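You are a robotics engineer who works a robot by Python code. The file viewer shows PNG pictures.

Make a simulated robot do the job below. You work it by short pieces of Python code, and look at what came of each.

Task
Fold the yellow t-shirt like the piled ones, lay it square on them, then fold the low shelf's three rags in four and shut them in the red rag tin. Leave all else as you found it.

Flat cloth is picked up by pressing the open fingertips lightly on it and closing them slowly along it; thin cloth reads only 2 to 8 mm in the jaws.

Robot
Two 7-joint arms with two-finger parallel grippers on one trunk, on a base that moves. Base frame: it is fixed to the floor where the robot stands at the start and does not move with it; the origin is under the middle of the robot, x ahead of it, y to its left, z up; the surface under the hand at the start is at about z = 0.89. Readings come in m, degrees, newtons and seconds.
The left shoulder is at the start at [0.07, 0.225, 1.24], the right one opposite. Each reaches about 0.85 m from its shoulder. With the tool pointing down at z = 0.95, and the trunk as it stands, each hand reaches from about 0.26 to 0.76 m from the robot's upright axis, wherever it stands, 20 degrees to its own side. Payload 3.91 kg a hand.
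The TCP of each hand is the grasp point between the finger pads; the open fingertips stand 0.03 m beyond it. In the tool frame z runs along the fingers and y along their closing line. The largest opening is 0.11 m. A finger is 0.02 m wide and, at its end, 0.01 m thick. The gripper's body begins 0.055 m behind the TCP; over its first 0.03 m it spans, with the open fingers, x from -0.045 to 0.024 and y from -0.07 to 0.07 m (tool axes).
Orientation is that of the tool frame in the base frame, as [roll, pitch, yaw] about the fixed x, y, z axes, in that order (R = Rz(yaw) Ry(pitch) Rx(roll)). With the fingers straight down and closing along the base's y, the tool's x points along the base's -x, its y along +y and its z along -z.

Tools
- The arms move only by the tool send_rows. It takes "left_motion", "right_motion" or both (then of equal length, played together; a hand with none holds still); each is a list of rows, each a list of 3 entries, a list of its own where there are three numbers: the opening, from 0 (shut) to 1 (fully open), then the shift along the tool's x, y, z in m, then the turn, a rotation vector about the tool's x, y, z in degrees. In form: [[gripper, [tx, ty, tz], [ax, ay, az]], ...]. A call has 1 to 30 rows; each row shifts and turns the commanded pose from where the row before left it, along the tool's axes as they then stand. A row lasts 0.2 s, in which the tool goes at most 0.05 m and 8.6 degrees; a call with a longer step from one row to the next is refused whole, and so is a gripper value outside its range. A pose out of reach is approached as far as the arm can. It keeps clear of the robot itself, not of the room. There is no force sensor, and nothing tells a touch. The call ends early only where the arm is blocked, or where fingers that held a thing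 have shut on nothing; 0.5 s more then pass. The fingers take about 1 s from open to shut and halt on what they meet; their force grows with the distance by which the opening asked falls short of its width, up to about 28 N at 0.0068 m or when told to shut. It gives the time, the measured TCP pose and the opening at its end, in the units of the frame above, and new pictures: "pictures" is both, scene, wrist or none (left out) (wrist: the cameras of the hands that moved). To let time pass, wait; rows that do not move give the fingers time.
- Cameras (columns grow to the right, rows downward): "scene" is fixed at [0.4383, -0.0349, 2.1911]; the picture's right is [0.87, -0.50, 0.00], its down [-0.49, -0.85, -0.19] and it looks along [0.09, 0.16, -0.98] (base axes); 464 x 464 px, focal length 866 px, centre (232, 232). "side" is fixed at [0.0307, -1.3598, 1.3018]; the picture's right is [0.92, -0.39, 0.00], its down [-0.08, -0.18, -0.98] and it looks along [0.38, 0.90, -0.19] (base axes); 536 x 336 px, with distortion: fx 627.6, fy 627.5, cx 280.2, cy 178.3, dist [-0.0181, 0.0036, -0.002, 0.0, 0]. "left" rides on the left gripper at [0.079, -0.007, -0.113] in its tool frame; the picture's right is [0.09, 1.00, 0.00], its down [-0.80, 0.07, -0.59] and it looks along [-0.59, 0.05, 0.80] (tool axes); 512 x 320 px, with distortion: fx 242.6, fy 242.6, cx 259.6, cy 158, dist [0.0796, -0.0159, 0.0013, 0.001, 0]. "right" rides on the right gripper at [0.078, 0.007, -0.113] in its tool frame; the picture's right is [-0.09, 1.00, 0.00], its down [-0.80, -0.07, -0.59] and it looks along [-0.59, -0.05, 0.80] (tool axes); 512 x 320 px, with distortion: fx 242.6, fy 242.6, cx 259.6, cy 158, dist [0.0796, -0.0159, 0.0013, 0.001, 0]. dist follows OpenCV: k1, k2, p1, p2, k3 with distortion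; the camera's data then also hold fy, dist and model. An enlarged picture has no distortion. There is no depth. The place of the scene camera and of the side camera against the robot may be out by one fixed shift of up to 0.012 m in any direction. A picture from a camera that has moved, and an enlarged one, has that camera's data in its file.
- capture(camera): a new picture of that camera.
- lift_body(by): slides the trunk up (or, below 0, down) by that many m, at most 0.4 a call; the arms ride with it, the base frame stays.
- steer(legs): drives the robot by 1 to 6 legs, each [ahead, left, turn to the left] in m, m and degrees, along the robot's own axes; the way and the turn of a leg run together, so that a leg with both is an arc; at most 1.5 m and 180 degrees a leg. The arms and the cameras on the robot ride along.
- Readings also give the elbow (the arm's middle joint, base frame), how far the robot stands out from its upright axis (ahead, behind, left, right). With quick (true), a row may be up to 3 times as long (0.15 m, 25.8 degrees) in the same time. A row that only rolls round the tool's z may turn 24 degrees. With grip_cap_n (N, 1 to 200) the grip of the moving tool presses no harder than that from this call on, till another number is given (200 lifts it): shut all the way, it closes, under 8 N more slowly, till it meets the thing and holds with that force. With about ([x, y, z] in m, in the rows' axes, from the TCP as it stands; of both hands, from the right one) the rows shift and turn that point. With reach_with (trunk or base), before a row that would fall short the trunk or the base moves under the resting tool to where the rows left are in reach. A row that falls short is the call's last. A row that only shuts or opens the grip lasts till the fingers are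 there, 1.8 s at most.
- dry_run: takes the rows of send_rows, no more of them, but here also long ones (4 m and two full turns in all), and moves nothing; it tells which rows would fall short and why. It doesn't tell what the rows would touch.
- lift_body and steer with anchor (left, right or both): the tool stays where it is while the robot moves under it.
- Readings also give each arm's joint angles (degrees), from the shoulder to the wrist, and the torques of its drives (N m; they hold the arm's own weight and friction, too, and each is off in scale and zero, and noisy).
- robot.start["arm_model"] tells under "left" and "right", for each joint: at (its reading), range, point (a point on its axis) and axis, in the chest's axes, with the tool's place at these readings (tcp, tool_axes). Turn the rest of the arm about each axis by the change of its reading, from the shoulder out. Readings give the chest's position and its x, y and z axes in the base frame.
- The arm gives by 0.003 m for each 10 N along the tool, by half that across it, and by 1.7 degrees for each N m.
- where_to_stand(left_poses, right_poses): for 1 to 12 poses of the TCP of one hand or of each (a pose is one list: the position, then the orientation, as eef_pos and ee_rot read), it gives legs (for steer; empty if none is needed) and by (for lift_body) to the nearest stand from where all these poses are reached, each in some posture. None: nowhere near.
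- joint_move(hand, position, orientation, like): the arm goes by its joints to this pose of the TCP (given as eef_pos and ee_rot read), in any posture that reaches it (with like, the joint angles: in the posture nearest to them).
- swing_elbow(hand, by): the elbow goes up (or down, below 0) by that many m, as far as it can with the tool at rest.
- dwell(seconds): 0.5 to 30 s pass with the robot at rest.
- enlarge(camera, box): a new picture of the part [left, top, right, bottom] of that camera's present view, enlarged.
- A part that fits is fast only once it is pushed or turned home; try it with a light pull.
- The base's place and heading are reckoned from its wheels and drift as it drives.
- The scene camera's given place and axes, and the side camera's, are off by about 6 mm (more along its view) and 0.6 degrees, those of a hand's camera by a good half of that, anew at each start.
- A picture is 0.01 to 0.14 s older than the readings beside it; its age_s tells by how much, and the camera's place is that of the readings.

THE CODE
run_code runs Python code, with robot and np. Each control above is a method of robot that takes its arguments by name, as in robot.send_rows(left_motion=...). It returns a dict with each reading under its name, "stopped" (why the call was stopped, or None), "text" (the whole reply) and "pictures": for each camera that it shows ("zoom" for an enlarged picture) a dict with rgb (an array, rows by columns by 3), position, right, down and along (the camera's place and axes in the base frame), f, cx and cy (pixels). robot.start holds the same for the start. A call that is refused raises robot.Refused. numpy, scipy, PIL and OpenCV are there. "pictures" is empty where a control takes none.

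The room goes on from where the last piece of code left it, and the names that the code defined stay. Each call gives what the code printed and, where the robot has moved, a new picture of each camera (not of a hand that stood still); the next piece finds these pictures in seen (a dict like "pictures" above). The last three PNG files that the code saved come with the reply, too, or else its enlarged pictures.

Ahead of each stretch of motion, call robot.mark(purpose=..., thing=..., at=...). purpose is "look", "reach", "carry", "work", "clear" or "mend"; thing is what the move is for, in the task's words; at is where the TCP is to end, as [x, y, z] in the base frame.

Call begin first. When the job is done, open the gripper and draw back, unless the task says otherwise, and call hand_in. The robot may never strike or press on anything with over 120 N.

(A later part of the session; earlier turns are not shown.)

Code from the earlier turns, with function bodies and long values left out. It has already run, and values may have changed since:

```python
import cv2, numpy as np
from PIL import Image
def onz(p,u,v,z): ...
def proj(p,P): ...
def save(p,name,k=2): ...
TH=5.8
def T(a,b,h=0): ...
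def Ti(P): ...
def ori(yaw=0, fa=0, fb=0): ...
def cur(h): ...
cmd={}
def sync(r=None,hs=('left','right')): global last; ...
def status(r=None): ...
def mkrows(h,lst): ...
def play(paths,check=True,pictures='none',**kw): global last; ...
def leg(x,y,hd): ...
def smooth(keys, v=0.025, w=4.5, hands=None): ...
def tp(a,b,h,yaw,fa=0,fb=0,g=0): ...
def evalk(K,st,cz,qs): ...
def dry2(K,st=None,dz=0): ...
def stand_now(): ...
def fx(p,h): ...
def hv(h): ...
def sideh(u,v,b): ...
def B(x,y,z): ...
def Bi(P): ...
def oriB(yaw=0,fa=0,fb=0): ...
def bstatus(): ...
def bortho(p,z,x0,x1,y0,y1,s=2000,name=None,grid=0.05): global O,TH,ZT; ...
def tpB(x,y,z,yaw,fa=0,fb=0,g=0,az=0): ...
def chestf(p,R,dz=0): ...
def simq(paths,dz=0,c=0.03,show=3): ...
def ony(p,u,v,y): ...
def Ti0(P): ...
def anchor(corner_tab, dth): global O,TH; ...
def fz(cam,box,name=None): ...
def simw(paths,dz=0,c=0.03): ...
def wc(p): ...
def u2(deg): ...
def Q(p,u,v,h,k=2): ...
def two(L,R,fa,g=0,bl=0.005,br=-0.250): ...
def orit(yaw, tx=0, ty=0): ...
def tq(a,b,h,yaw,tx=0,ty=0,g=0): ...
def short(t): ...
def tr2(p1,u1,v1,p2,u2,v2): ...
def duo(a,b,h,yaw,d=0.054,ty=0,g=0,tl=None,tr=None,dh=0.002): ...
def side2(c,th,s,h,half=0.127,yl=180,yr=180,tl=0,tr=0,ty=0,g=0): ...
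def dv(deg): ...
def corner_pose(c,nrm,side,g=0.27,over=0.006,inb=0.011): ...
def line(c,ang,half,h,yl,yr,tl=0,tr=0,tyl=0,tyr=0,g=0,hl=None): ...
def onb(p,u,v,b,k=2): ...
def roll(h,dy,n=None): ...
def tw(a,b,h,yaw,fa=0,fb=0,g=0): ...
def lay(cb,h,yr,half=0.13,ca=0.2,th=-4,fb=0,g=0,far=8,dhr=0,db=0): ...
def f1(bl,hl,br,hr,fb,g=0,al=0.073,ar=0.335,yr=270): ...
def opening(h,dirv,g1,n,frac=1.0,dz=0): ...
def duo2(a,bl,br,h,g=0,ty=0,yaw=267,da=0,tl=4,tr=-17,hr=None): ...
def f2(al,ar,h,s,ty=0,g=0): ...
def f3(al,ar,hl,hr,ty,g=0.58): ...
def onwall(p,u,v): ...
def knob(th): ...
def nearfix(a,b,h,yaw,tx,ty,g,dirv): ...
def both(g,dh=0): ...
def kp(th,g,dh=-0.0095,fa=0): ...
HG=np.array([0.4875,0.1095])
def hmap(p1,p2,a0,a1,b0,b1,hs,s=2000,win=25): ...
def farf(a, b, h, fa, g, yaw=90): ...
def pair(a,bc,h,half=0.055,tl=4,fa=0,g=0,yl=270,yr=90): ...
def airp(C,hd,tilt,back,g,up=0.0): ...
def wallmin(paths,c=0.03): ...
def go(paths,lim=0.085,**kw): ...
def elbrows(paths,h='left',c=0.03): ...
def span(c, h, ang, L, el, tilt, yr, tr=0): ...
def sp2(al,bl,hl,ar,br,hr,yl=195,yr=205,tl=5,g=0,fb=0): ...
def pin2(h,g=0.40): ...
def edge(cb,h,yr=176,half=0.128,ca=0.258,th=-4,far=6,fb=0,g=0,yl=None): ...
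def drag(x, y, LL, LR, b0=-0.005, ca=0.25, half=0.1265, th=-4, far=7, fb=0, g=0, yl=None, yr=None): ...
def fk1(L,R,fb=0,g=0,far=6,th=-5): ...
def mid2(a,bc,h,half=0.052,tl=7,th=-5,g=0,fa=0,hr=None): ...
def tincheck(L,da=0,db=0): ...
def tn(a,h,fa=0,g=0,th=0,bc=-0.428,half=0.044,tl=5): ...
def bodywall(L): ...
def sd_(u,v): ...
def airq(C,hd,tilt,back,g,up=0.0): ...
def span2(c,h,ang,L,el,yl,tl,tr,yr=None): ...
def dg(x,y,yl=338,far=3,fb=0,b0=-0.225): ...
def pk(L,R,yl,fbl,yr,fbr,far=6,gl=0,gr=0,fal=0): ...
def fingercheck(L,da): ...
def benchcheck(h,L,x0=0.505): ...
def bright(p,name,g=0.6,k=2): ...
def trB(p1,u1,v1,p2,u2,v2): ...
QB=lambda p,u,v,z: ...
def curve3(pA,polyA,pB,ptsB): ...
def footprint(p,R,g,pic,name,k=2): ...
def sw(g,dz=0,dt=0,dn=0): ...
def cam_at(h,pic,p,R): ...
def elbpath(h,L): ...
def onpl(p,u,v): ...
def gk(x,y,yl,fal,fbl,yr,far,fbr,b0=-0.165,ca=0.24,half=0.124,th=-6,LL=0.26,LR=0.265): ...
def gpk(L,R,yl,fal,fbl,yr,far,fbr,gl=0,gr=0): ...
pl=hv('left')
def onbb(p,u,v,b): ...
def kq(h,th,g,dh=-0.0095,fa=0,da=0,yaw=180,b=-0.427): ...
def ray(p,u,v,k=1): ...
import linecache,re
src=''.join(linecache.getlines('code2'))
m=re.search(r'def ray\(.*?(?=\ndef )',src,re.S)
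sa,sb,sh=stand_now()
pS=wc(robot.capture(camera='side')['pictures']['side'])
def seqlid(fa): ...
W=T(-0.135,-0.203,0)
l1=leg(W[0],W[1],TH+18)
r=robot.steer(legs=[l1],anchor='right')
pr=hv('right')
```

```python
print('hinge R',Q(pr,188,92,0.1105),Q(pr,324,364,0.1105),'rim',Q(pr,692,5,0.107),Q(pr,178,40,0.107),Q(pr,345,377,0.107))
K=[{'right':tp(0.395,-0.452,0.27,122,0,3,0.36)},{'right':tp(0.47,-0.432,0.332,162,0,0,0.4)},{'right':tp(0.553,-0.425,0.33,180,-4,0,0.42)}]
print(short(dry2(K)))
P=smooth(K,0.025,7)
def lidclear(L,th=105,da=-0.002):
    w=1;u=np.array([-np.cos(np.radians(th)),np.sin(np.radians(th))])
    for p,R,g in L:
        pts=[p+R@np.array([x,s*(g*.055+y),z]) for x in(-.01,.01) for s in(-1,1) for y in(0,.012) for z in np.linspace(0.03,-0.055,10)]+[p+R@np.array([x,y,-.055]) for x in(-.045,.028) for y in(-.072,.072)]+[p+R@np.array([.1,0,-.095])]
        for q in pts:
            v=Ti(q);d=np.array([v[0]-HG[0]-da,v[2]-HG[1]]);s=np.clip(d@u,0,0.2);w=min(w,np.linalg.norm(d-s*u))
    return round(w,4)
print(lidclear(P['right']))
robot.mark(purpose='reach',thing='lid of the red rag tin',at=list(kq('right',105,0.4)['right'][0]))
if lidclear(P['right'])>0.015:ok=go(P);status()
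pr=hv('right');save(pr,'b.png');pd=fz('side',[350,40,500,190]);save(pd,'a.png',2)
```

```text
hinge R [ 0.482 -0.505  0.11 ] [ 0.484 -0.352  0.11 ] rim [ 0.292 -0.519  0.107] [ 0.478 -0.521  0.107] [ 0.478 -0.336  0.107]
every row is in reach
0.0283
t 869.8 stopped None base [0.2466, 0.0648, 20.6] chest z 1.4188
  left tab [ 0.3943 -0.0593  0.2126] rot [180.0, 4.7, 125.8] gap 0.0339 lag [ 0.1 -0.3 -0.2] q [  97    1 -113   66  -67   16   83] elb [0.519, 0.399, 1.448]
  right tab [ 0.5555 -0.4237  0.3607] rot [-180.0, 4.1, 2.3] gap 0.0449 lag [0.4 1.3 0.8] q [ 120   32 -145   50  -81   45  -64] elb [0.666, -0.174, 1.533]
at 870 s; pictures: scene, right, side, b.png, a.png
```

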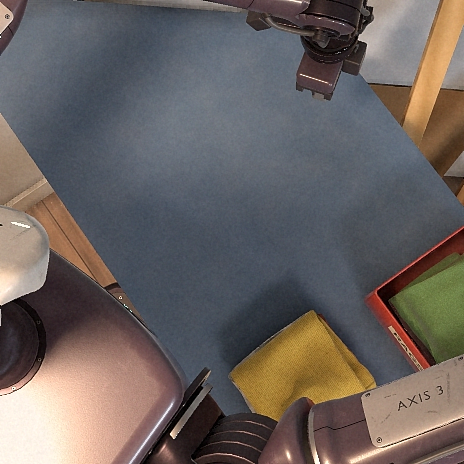

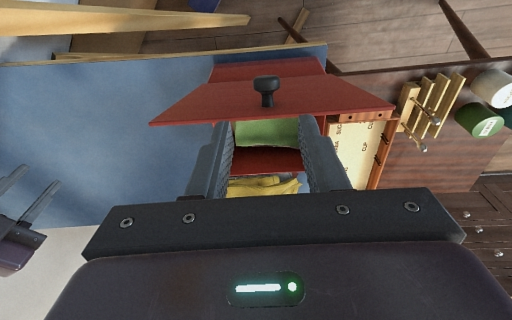

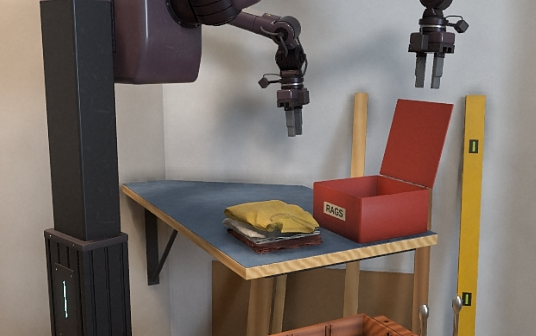

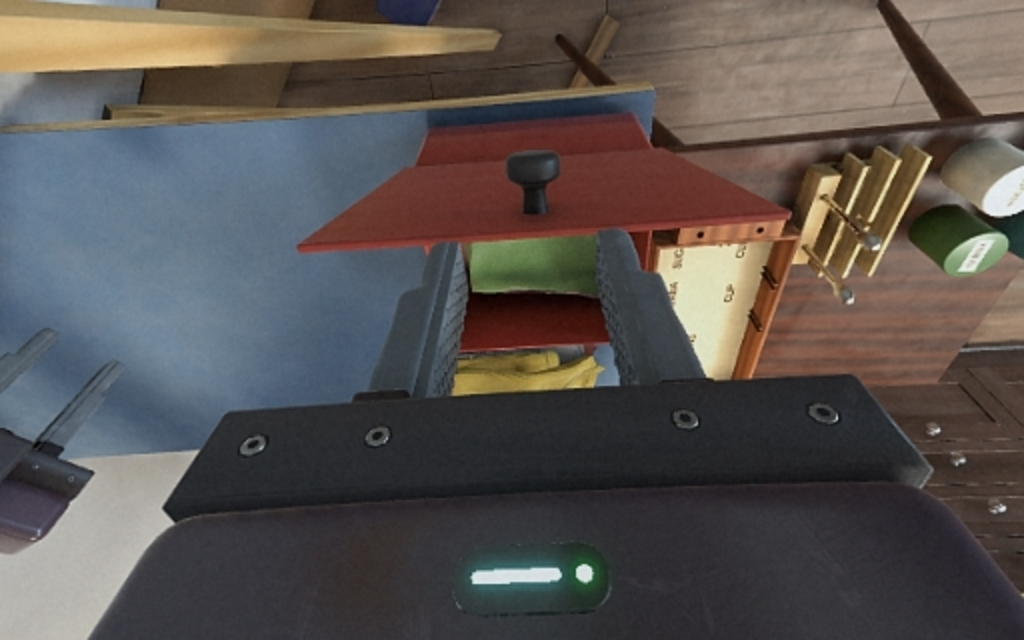

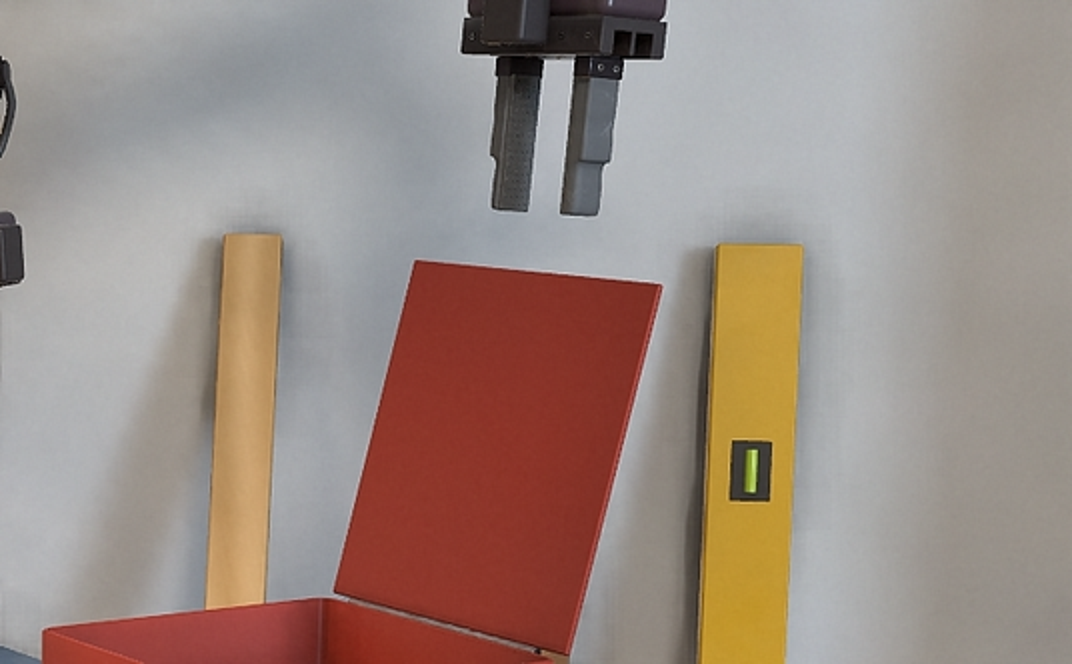

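```python
for h in (0.295,0.30,0.305):
    A,Bq=Q(pr,299,246,h),Q(pr,790,212,h);print(h,A,Bq,np.linalg.norm(A-Bq).round(4))
for h in (0.262,0.267,0.272):print(h,'head',Q(pr,533,167,h),'edges',Q(pr,507,169,h),Q(pr,560,165,h),'foot',Q(pr,535,209,h+0.005))
zk=fz('right',[220,50,320,130]);save(zk,'a.png')
```

```text
0.295 [ 0.546 -0.331  0.295] [ 0.544 -0.523  0.295] 0.192
0.3 [ 0.549 -0.333  0.3  ] [ 0.547 -0.52   0.3  ] 0.187
0.305 [ 0.552 -0.336  0.305] [ 0.55  -0.517  0.305] 0.181
0.262 head [ 0.557 -0.427  0.262] edges [ 0.557 -0.415  0.262] [ 0.557 -0.438  0.262] foot [ 0.54  -0.426  0.267]
0.267 head [ 0.56  -0.427  0.267] edges [ 0.56  -0.416  0.267] [ 0.559 -0.438  0.267] foot [ 0.543 -0.426  0.272]
0.272 head [ 0.562 -0.427  0.272] edges [ 0.562 -0.416  0.272] [ 0.562 -0.438  0.272] foot [ 0.545 -0.426  0.277]
at 870 s; pictures: a.png
```

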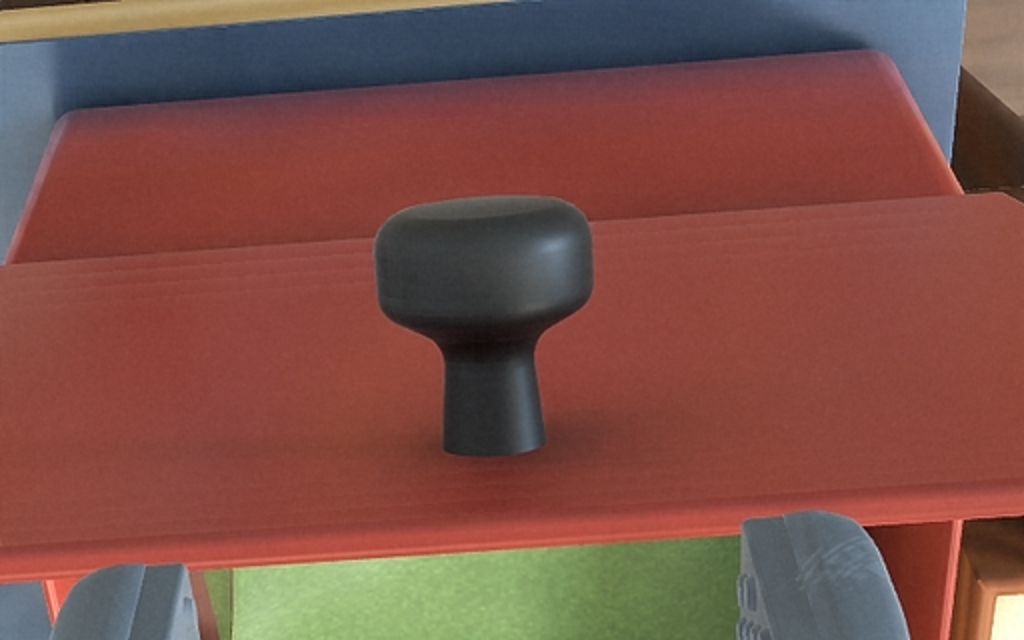

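```python
def kr(th,g,dh=-0.0105,fa=-4,da=0.004,b=-0.4265):
    a,z=knob(th);return {'right':tp(a-0.001+da,b,z+dh,180,fa,0,g)}
K=[kr(106,0.42,0.035,-4,0.008),kr(106,0.42)]
print(short(dry2(K+[kr(th,0.42,fa=-4*th/106) for th in (90,70,50,30,10,0)])),Ti(K[-1]['right'][0]))
robot.mark(purpose='reach',thing='lid of the red rag tin',at=list(K[-1]['right'][0]))
ok=go(smooth(K,0.014,5));status()
pr=hv('right');zk=fz('right',[190,60,350,170]);save(zk,'b.png');pd=fz('side',[370,60,470,160]);save(pd,'a.png',2)
```

```text
every row is in reach [ 0.5587 -0.4265  0.2852]
t 872.2 stopped None base [0.2466, 0.0648, 20.6] chest z 1.4188
  left tab [ 0.3944 -0.0594  0.2127] rot [180.0, 4.7, 125.8] gap 0.0339 lag [ 0.2 -0.4 -0.1] q [  97    1 -113   66  -67   16   83] elb [0.519, 0.399, 1.448]
  right tab [ 0.5587 -0.4252  0.2862] rot [-179.9, 4.1, 2.3] gap 0.0449 lag [-0.1  1.3  1. ] q [ 112   36 -141   52  -74   39  -59] elb [0.676, -0.185, 1.497]
at 872 s; pictures: scene, right, side, b.png, a.png
```

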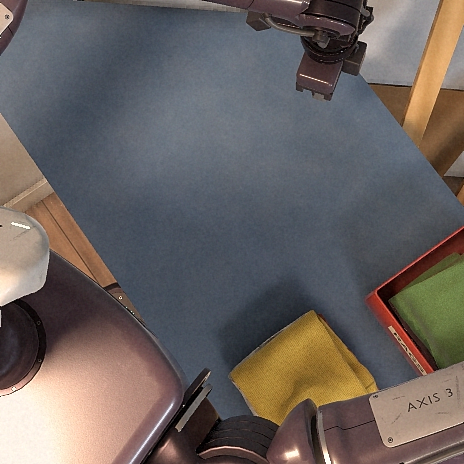

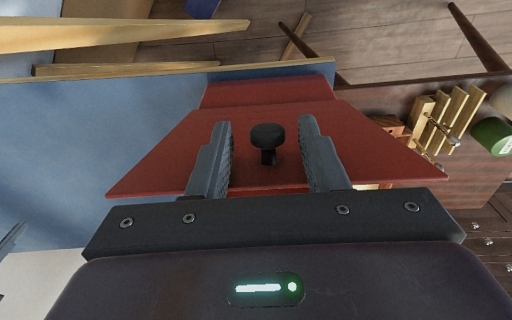

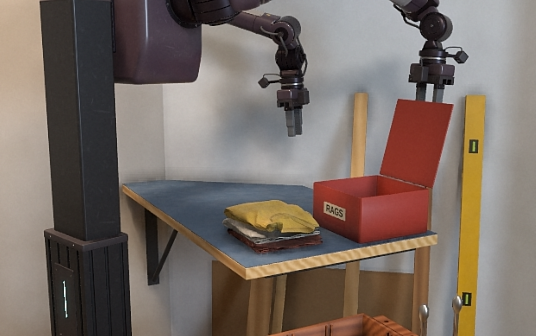

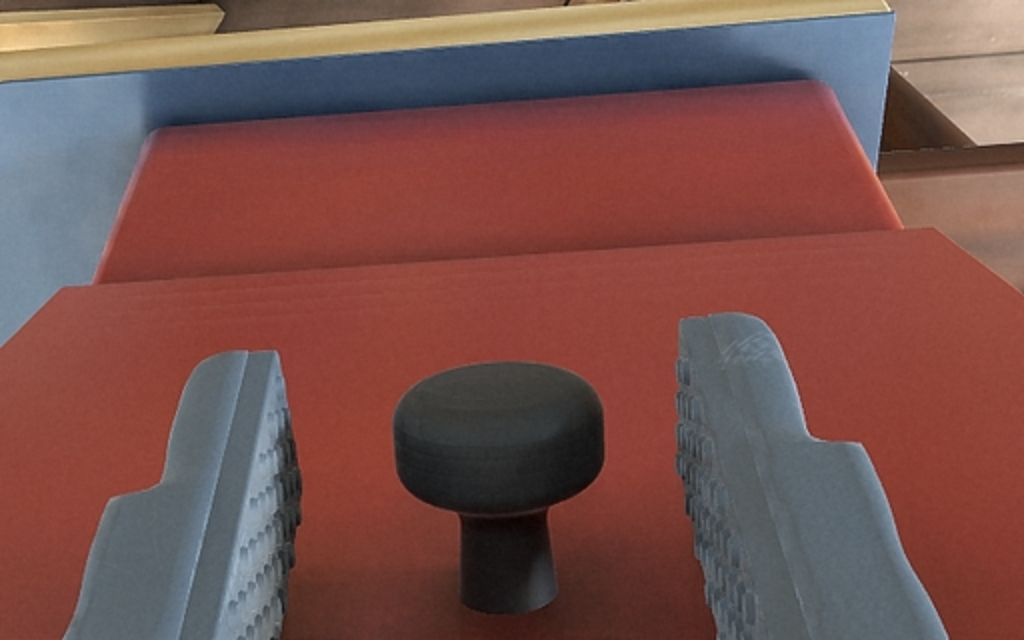

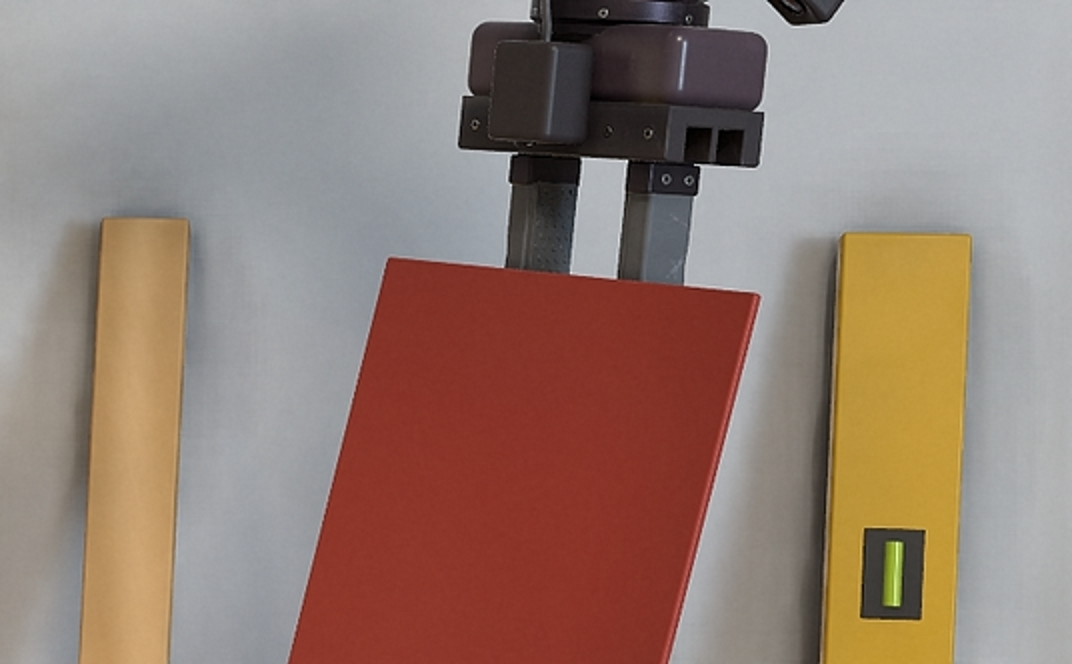

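```python
prev=cam_at('right',pr,T(0.5555,-0.4237,0.3607),ori(180,-4,0))
print('head',tr2(prev,533,168,zk,499,442),'corners',tr2(prev,299,246,pr,210,393),tr2(prev,790,212,pr,899,349))
p,R=kr(106,0,b=-0.428)['right'][:2]
robot.mark(purpose='reach',thing='lid of the red rag tin',at=list(p))
ok=play({'right':[(p,R,0.3),(p,R,0)]},grip_cap_n=14);status()
zk=fz('right',[190,60,350,170]);save(zk,'b.png')
```

```text
head (array([ 0.5558, -0.4267,  0.2597]), [0.0001, 0.0001]) corners (array([ 0.5459, -0.3303,  0.2943]), [0.0002, 0.0002]) (array([ 0.5404, -0.5271,  0.2887]), [0.0004, 0.0004])
t 874.0 stopped None base [0.2466, 0.0648, 20.6] chest z 1.4188
  left tab [ 0.3941 -0.0593  0.2128] rot [179.9, 4.7, 125.8] gap 0.0339 lag [-0.1 -0.3  0. ] q [  97    1 -113   66  -67   16   83] elb [0.519, 0.399, 1.448]
  right tab [ 0.5586 -0.4268  0.286 ] rot [-179.9, 4.2, 2.3] gap 0.0234 lag [-0.2  1.2  0.8] q [ 112   36 -141   52  -74   39  -59] elb [0.676, -0.185, 1.497]
at 874 s; pictures: scene, right, side, b.png
```

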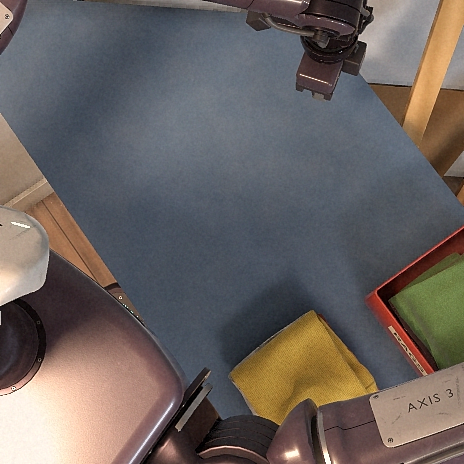

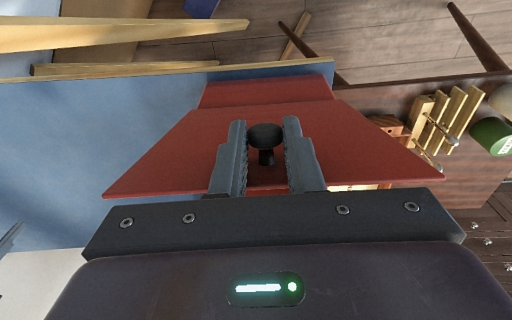

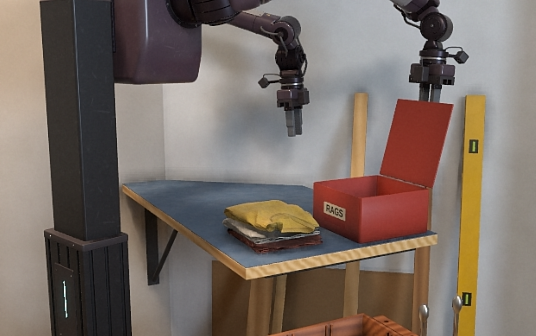

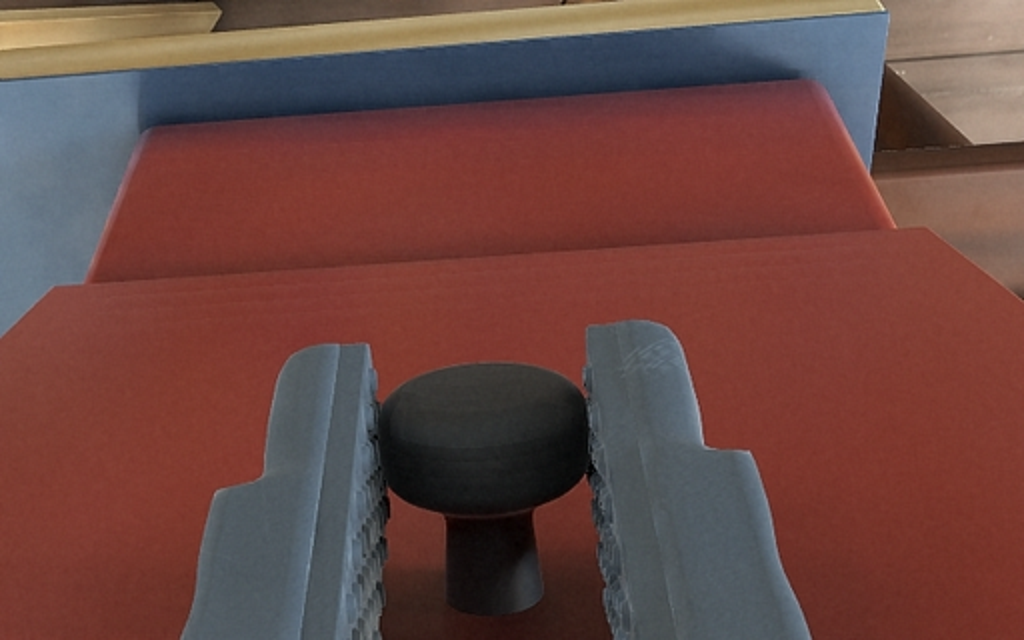

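```python
p,R=cur('right');o,d=ray(zk,484/2,440/2);print(zk['f'])
for w in (0.0234,0.0245,0.0255):
    dist=w*zk['f']/(207/2);X=o+d*dist/(d@np.array(zk['along']));print(w,'tool',(R.T@(X-p)).round(4),Ti(X).round(4))
print('front corners',proj(zk,np.array([p+R@np.array([.01,s*0.0117,0.03]) for s in(-1,1)]))*2)
pd=fz('side',[370,60,470,160])
print('body bottom px',proj(pd,np.array([p+R@np.array([x,y,-0.055]) for x,y in((-.028,-.07),(-.028,.07),(.028,-.07),(.028,.07))]))*2)
print('per cm up',(proj(pd,np.array([T(.545,-.427,.29),T(.545,-.427,.30),T(.555,-.427,.29)]))*2))
save(pd,'a.png',2)
```

```text
712.8
0.0234 tool [-0.0015 -0.0001  0.0282] [ 0.555  -0.4267  0.258 ]
0.0245 tool [-0.0055 -0.0002  0.0347] [ 0.5506 -0.4265  0.2518]
0.0255 tool [-0.009  -0.0004  0.0406] [ 0.5466 -0.4264  0.2461]
front corners [[369.9424 349.2824]
 [583.4583 332.6468]]
body bottom px [[395.7675 150.5227]
 [654.0814 166.4896]
 [509.0996 158.2203]
 [771.8374 174.5167]]
per cm up [[535.3011 302.6967]
 [536.471  275.4142]
 [556.1597 301.6601]]
at 874 s; pictures: a.png
```

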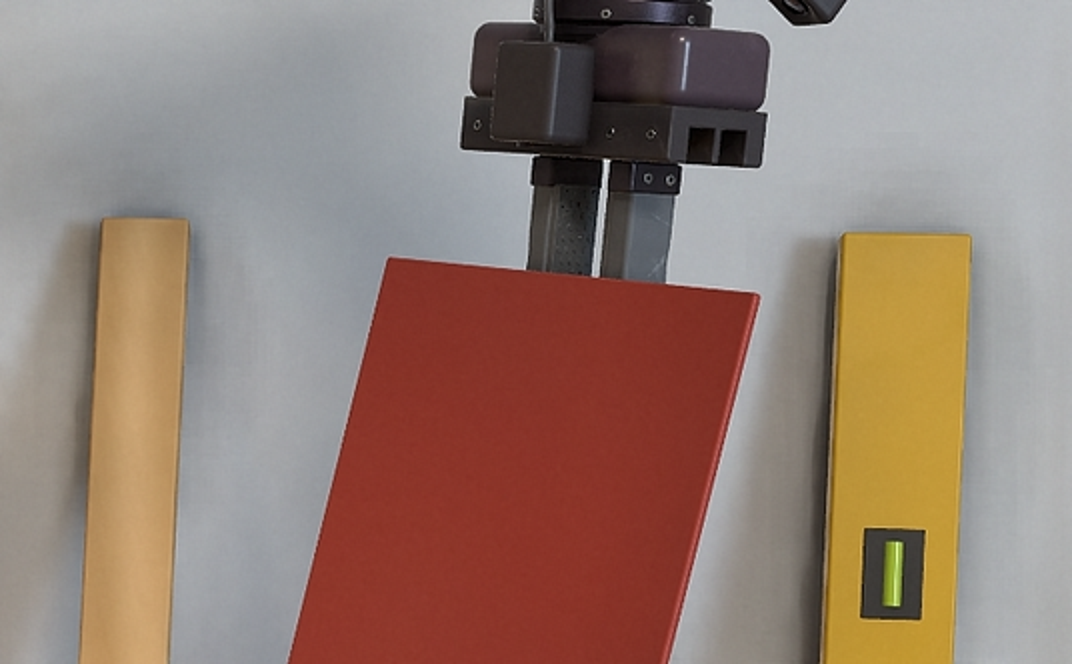

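```python
ths=[104.5,101.5,97,91.5,85.5,79,72.5,66,59.5,53,46.5,40,33.5,27.5,22,17,12.5,8.7,5.6,3.2,1.5,0.4,0]
L=[kr(th,0,fa=-4*th/106,b=-0.428)['right'] for th in ths]
robot.mark(purpose='work',thing='lid of the red rag tin',at=list(L[-1][0]))
ok=go({'right':L});status()
pr=hv('right');save(pr,'b.png');pd=fz('side',[300,130,450,260]);save(pd,'a.png',2)
```

```text
t 878.9 stopped None base [0.2466, 0.0648, 20.6] chest z 1.4216
  left tab [ 0.3939 -0.0593  0.2128] rot [180.0, 4.7, 125.8] gap 0.0339 lag [-0.3 -0.4  0. ] q [  96    1 -113   66  -67   15   82] elb [0.52, 0.398, 1.447]
  right tab [ 0.3189 -0.426   0.1502] rot [180.0, 0.3, 2.3] gap 0.0234 lag [-3.2  1.8  0.7] q [  98   78 -122  116  -67   -9  -36] elb [0.57, -0.359, 1.422]
at 879 s; pictures: scene, right, side, b.png, a.png
```

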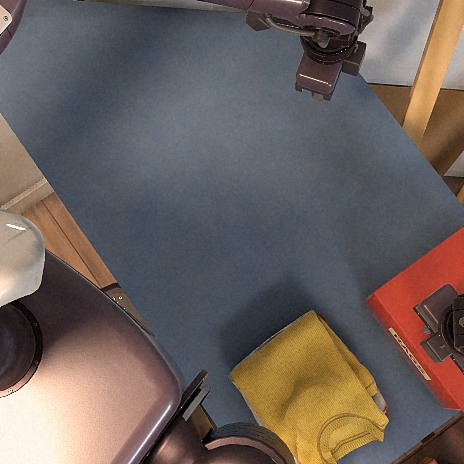

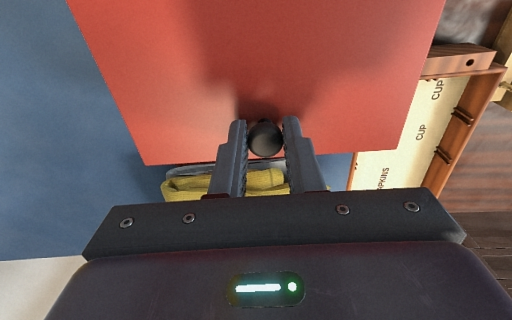

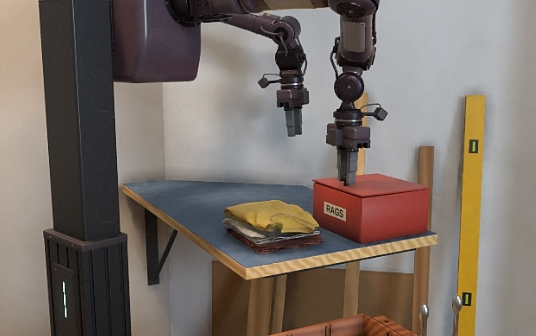

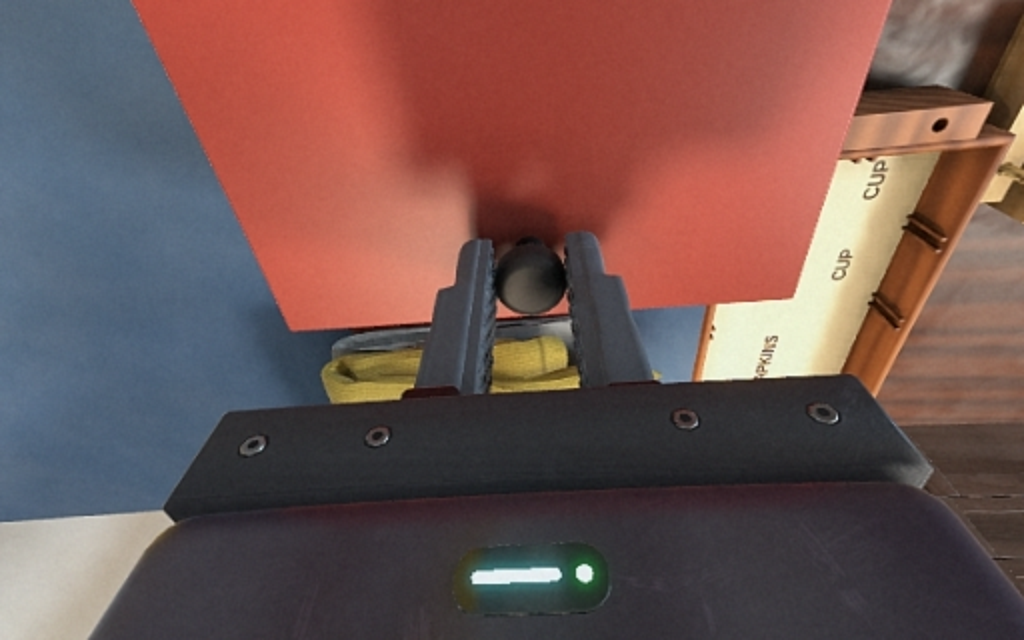

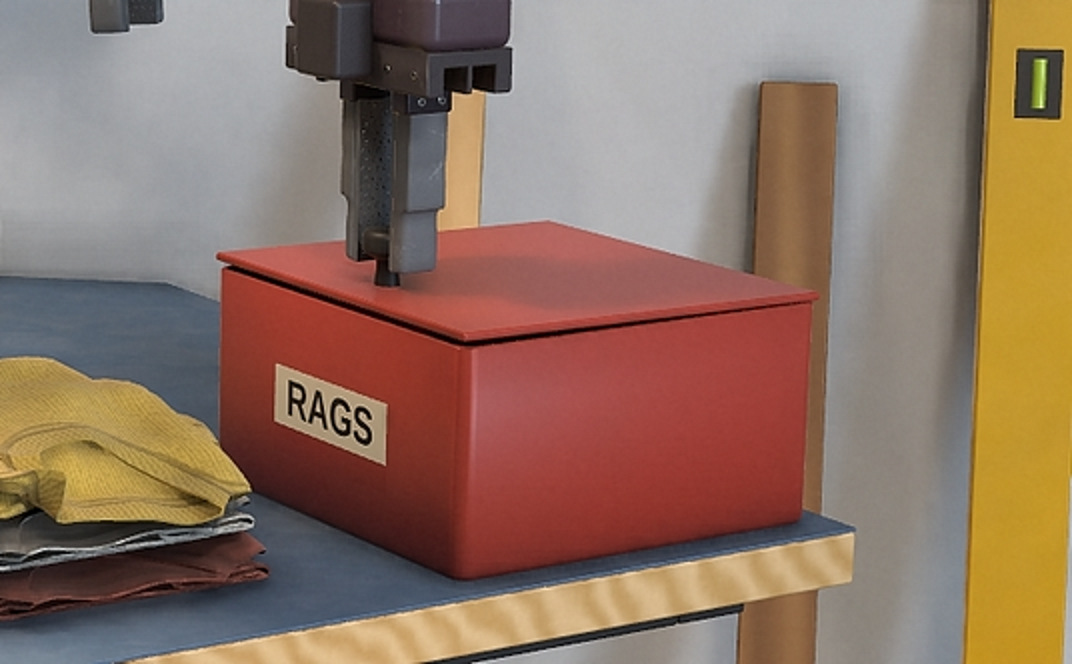

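```python
L=[kr(0,0,dh=dh,fa=0,da=0.002,b=-0.4275)['right'] for dh in (-0.0125,-0.0145,-0.016)]
robot.mark(purpose='work',thing='lid of the red rag tin',at=list(L[-1][0]))
ok=go({'right':L});status()
pd=fz('side',[305,160,440,250]);save(pd,'a.png',2)
```

```text
t 879.7 stopped None base [0.2466, 0.0648, 20.6] chest z 1.4218
  left tab [ 0.3934 -0.0588  0.2131] rot [179.9, 4.8, 125.8] gap 0.0339 lag [-0.8  0.1  0.3] q [  96    1 -113   66  -67   15   82] elb [0.52, 0.398, 1.447]
  right tab [ 0.3186 -0.426   0.1483] rot [180.0, 0.1, 2.3] gap 0.0234 lag [-1.5  1.4  4.3] q [  97   78 -123  115  -66   -9  -37] elb [0.571, -0.359, 1.421]
at 880 s; pictures: scene, side, a.png
```

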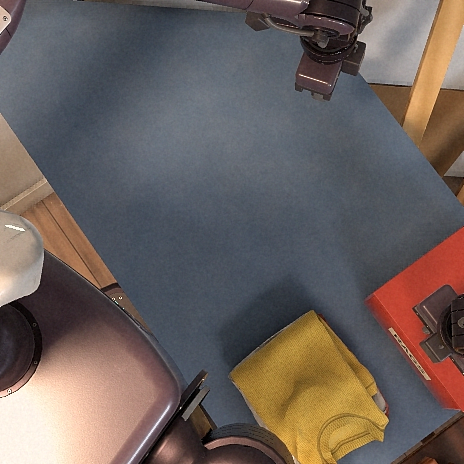

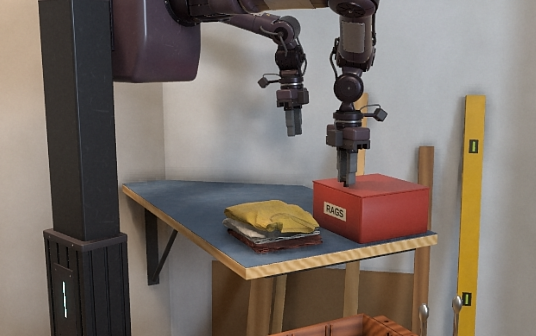

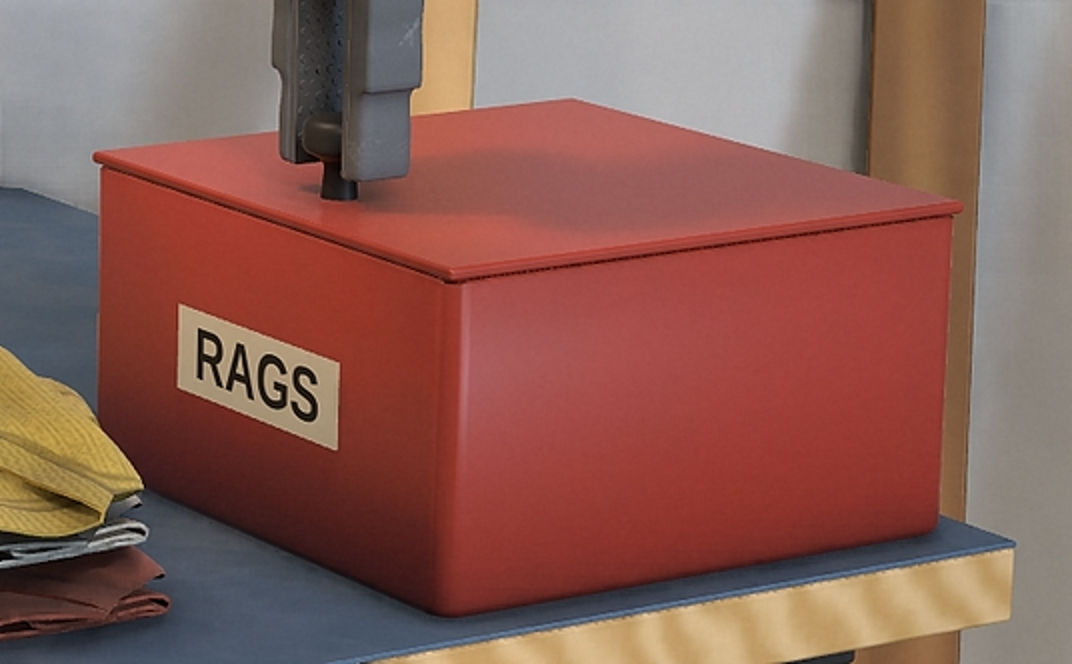

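```python
p,R=cmd['right']
robot.mark(purpose='clear',thing='lid of the red rag tin',at=list(T(0.27,-0.40,0.33)))
ok=play({'right':[(p+np.array([0,0,0.003]),R,0.3),(p+np.array([0,0,0.005]),R,0.5)]},grip_cap_n=200)
K=[{'right':tp(0.317,-0.427,0.17,180,0,0,0.7)},{'right':tp(0.27,-0.40,0.30,180,8,0,1.0)}]
print(short(dry2(K)))
ok=go(smooth(K,0.028,5));status()
pr=hv('right');save(pr,'b.png');pd=fz('side',[210,160,450,290]);save(pd,'a.png',2);pz=fz('scene',[200,220,464,464]);save(pz,'c.png',2)
```

```text
right hand would fall short: row 2 (row 2: joint 3, 5 at its end 0.064 4.0; another posture of the arm reaches the last pose)
DRY: right hand would fall short: row 6, 7, 8, 9 (row 6: joint 3, 5 at its end (1 is at the shoulder); short by 0.008 m and 0.0 degrees; another posture of the arm reaches the last pose; with reach_with the robot looks for a place from which the rows are in reach)
t 881.4 stopped None base [0.2466, 0.0648, 20.6] chest z 1.4216
  left tab [ 0.3941 -0.0593  0.2128] rot [180.0, 4.7, 125.8] gap 0.0339 lag [-0.1 -0.3  0. ] q [  96    1 -113   66  -67   15   82] elb [0.52, 0.398, 1.447]
  right tab [ 0.3194 -0.4268  0.1496] rot [180.0, 0.2, 2.3] gap 0.0554 lag [-0.7  0.7  0.6] q [  98   78 -122  116  -66   -9  -36] elb [0.57, -0.36, 1.421]
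at 881 s; pictures: scene, right, side, b.png, a.png, c.png
```

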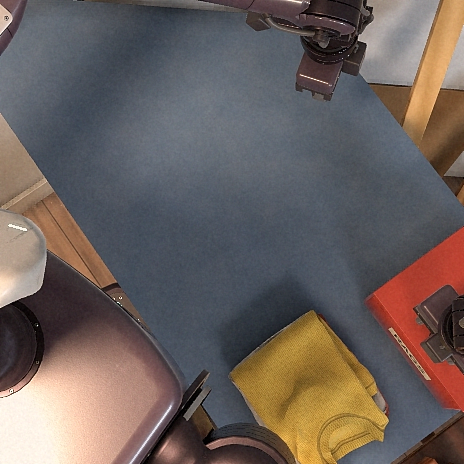

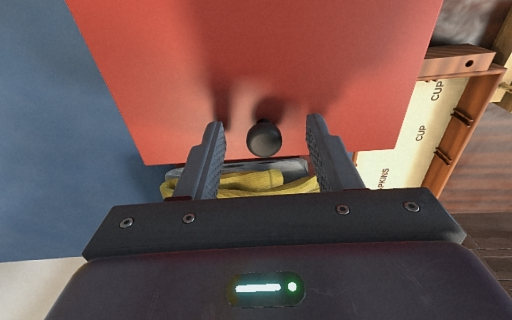

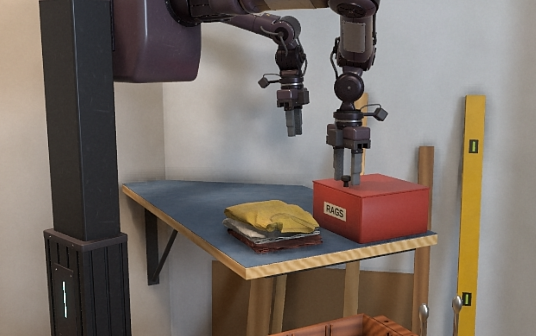

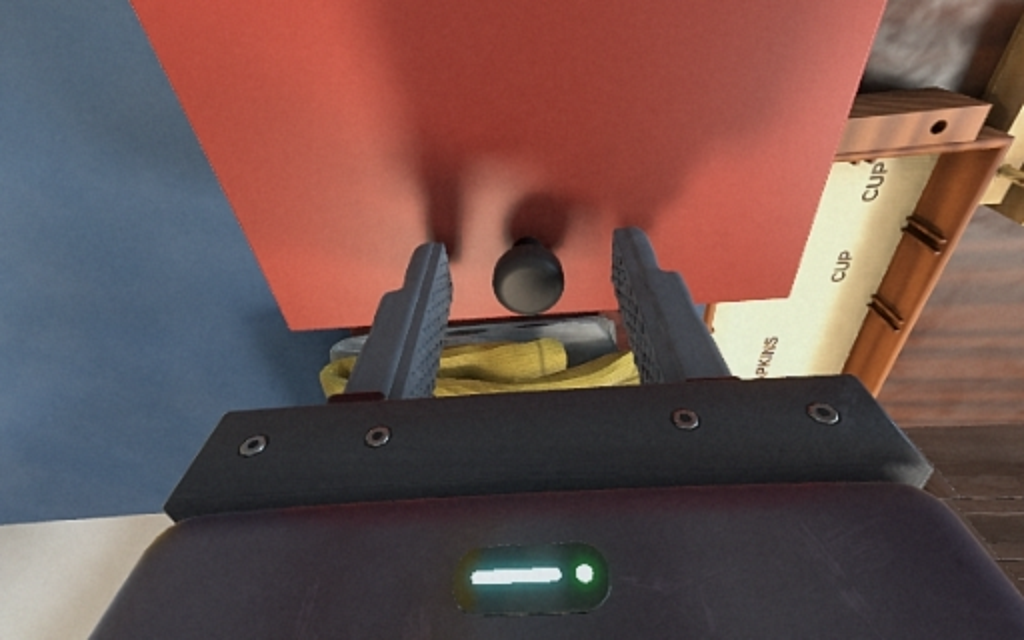

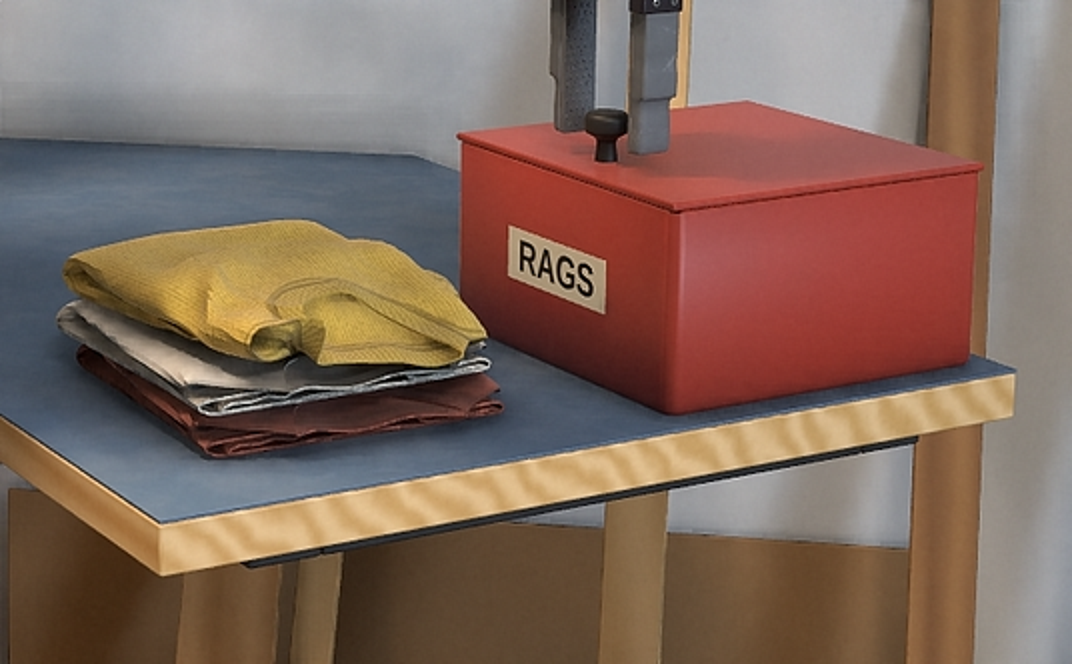

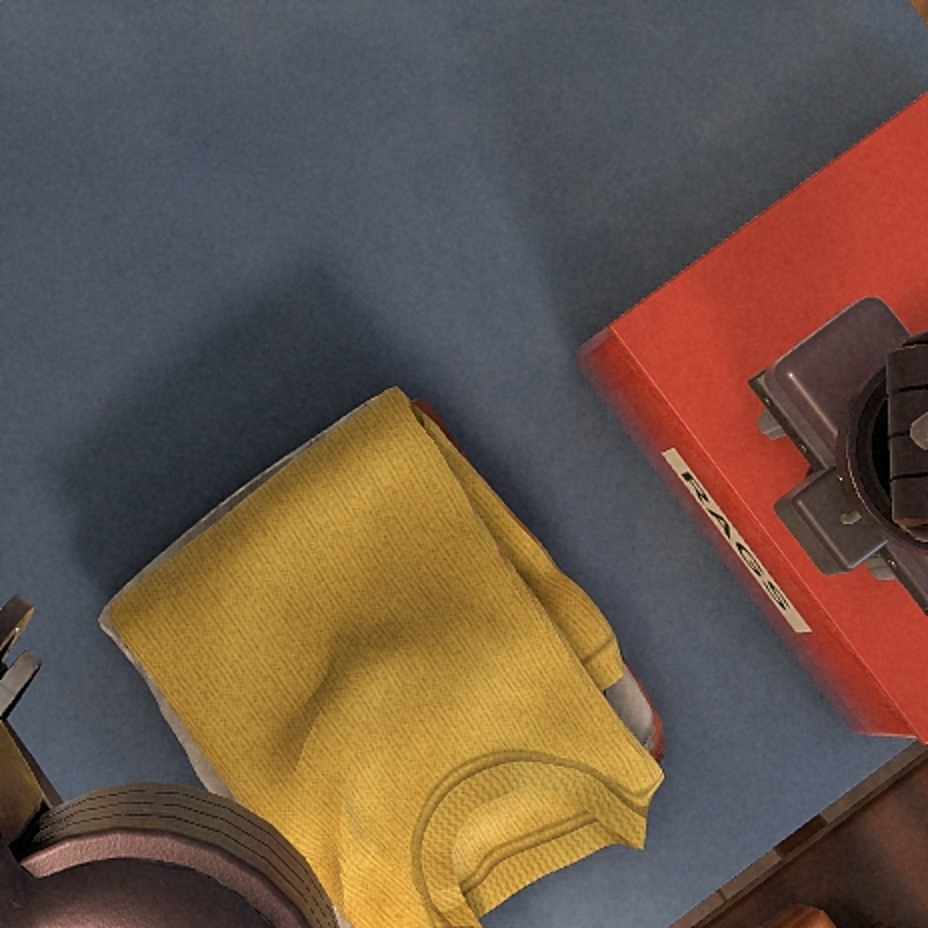

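```python
for end in (tp(0.30,-0.39,0.29,180,22,0,1.0),tp(0.30,-0.35,0.28,180,20,0,1.0),tp(0.32,-0.35,0.27,180,15,0,1.0),tp(0.33,-0.40,0.26,180,15,0,1.0)):
    K=[{'right':tp(0.319,-0.426,0.165,180,3,0,0.65)},{'right':end}]
    P=smooth(K,0.028,5);t=robot.dry_run(right_motion=mkrows('right',P['right']))['text'];print(Ti(end[0]).round(3),short(t))
    if 'every row is in reach' in t and 'short' not in t:break
robot.mark(purpose='clear',thing='lid of the red rag tin',at=list(end[0]))
ok=go(P);status()
pr=hv('right');save(pr,'b.png');pd=fz('side',[210,160,450,290]);save(pd,'a.png',2)
```

```text
[ 0.289 -0.39   0.318] right hand would fall short: row 6, 7, 8 (row 6: joint 5 at its end (1 is at the shoulder) 0.017 2.0; the last pose is in reach with the trunk moved by -0.15 m; with reac
[ 0.29  -0.35   0.308] right hand would fall short: row 9 (row 9: joint 4, 5 at its end (1 is at the shoulder) 0.008 1.0; the last pose is in reach with the trunk moved by -0.1 m; with reach_wi
[ 0.312 -0.35   0.299] every row is in reach
t 883.5 stopped None base [0.2466, 0.0648, 20.6] chest z 1.4204
  left tab [ 0.3943 -0.0594  0.2126] rot [180.0, 4.7, 125.8] gap 0.0339 lag [ 0.1 -0.4 -0.2] q [  96    1 -112   66  -67   15   82] elb [0.52, 0.398, 1.447]
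  right tab [ 0.311  -0.3493  0.3001] rot [-180.0, -15.0, 2.2] gap 0.1096 lag [-1.2  0.7  1.1] q [ 118   73 -113  138  -84   -7   -8] elb [0.583, -0.345, 1.463]
at 883 s; pictures: scene, right, side, b.png, a.png
```

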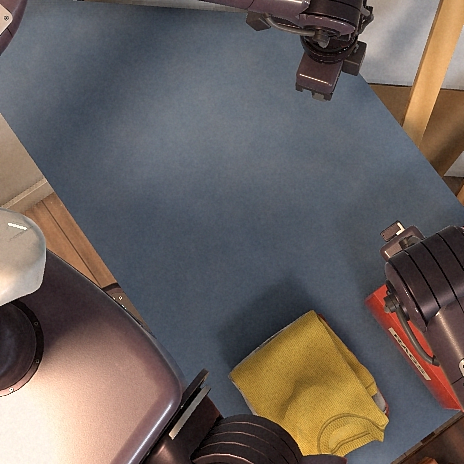

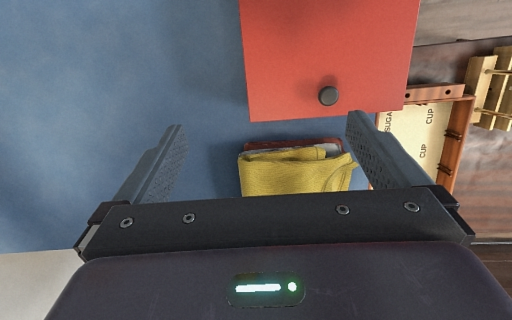

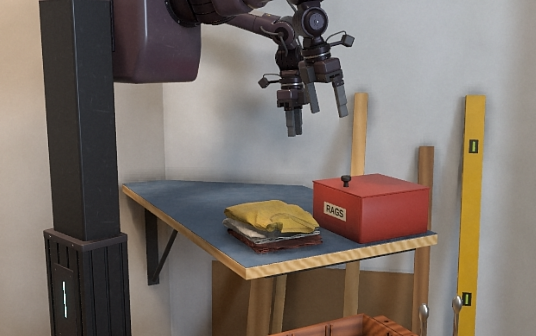

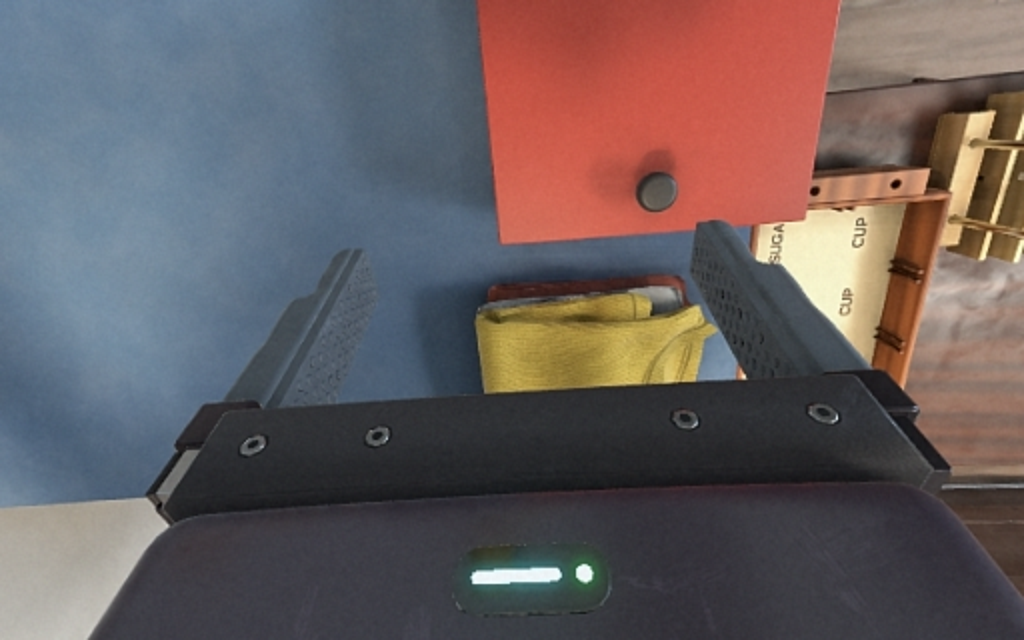

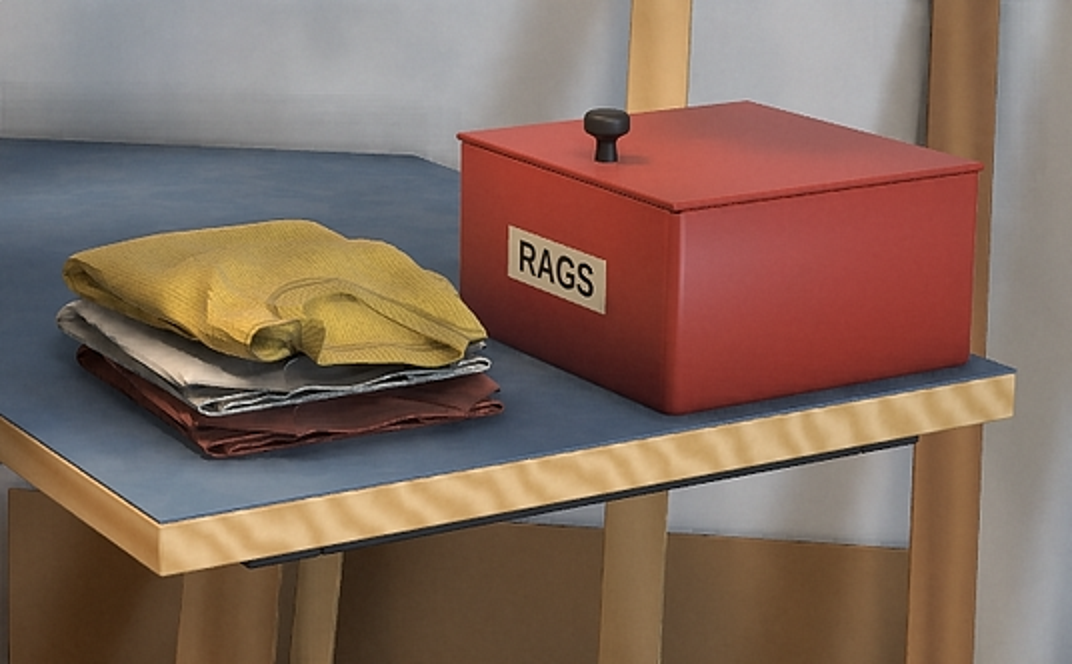

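```python
a0=robot.start['pictures']['side']['rgb'];a1=robot.capture(camera='side')['pictures']['side']['rgb']
s0_=robot.start['pictures']['scene']['rgb'];s1_=robot.capture(camera='scene')['pictures']['scene']['rgb']
Image.fromarray(np.vstack([a0,a1])).resize((804,1008),Image.BICUBIC).save('a.png');Image.fromarray(np.hstack([s0_,s1_])).save('b.png')
```

```text
at 883 s; pictures: a.png, b.png
```

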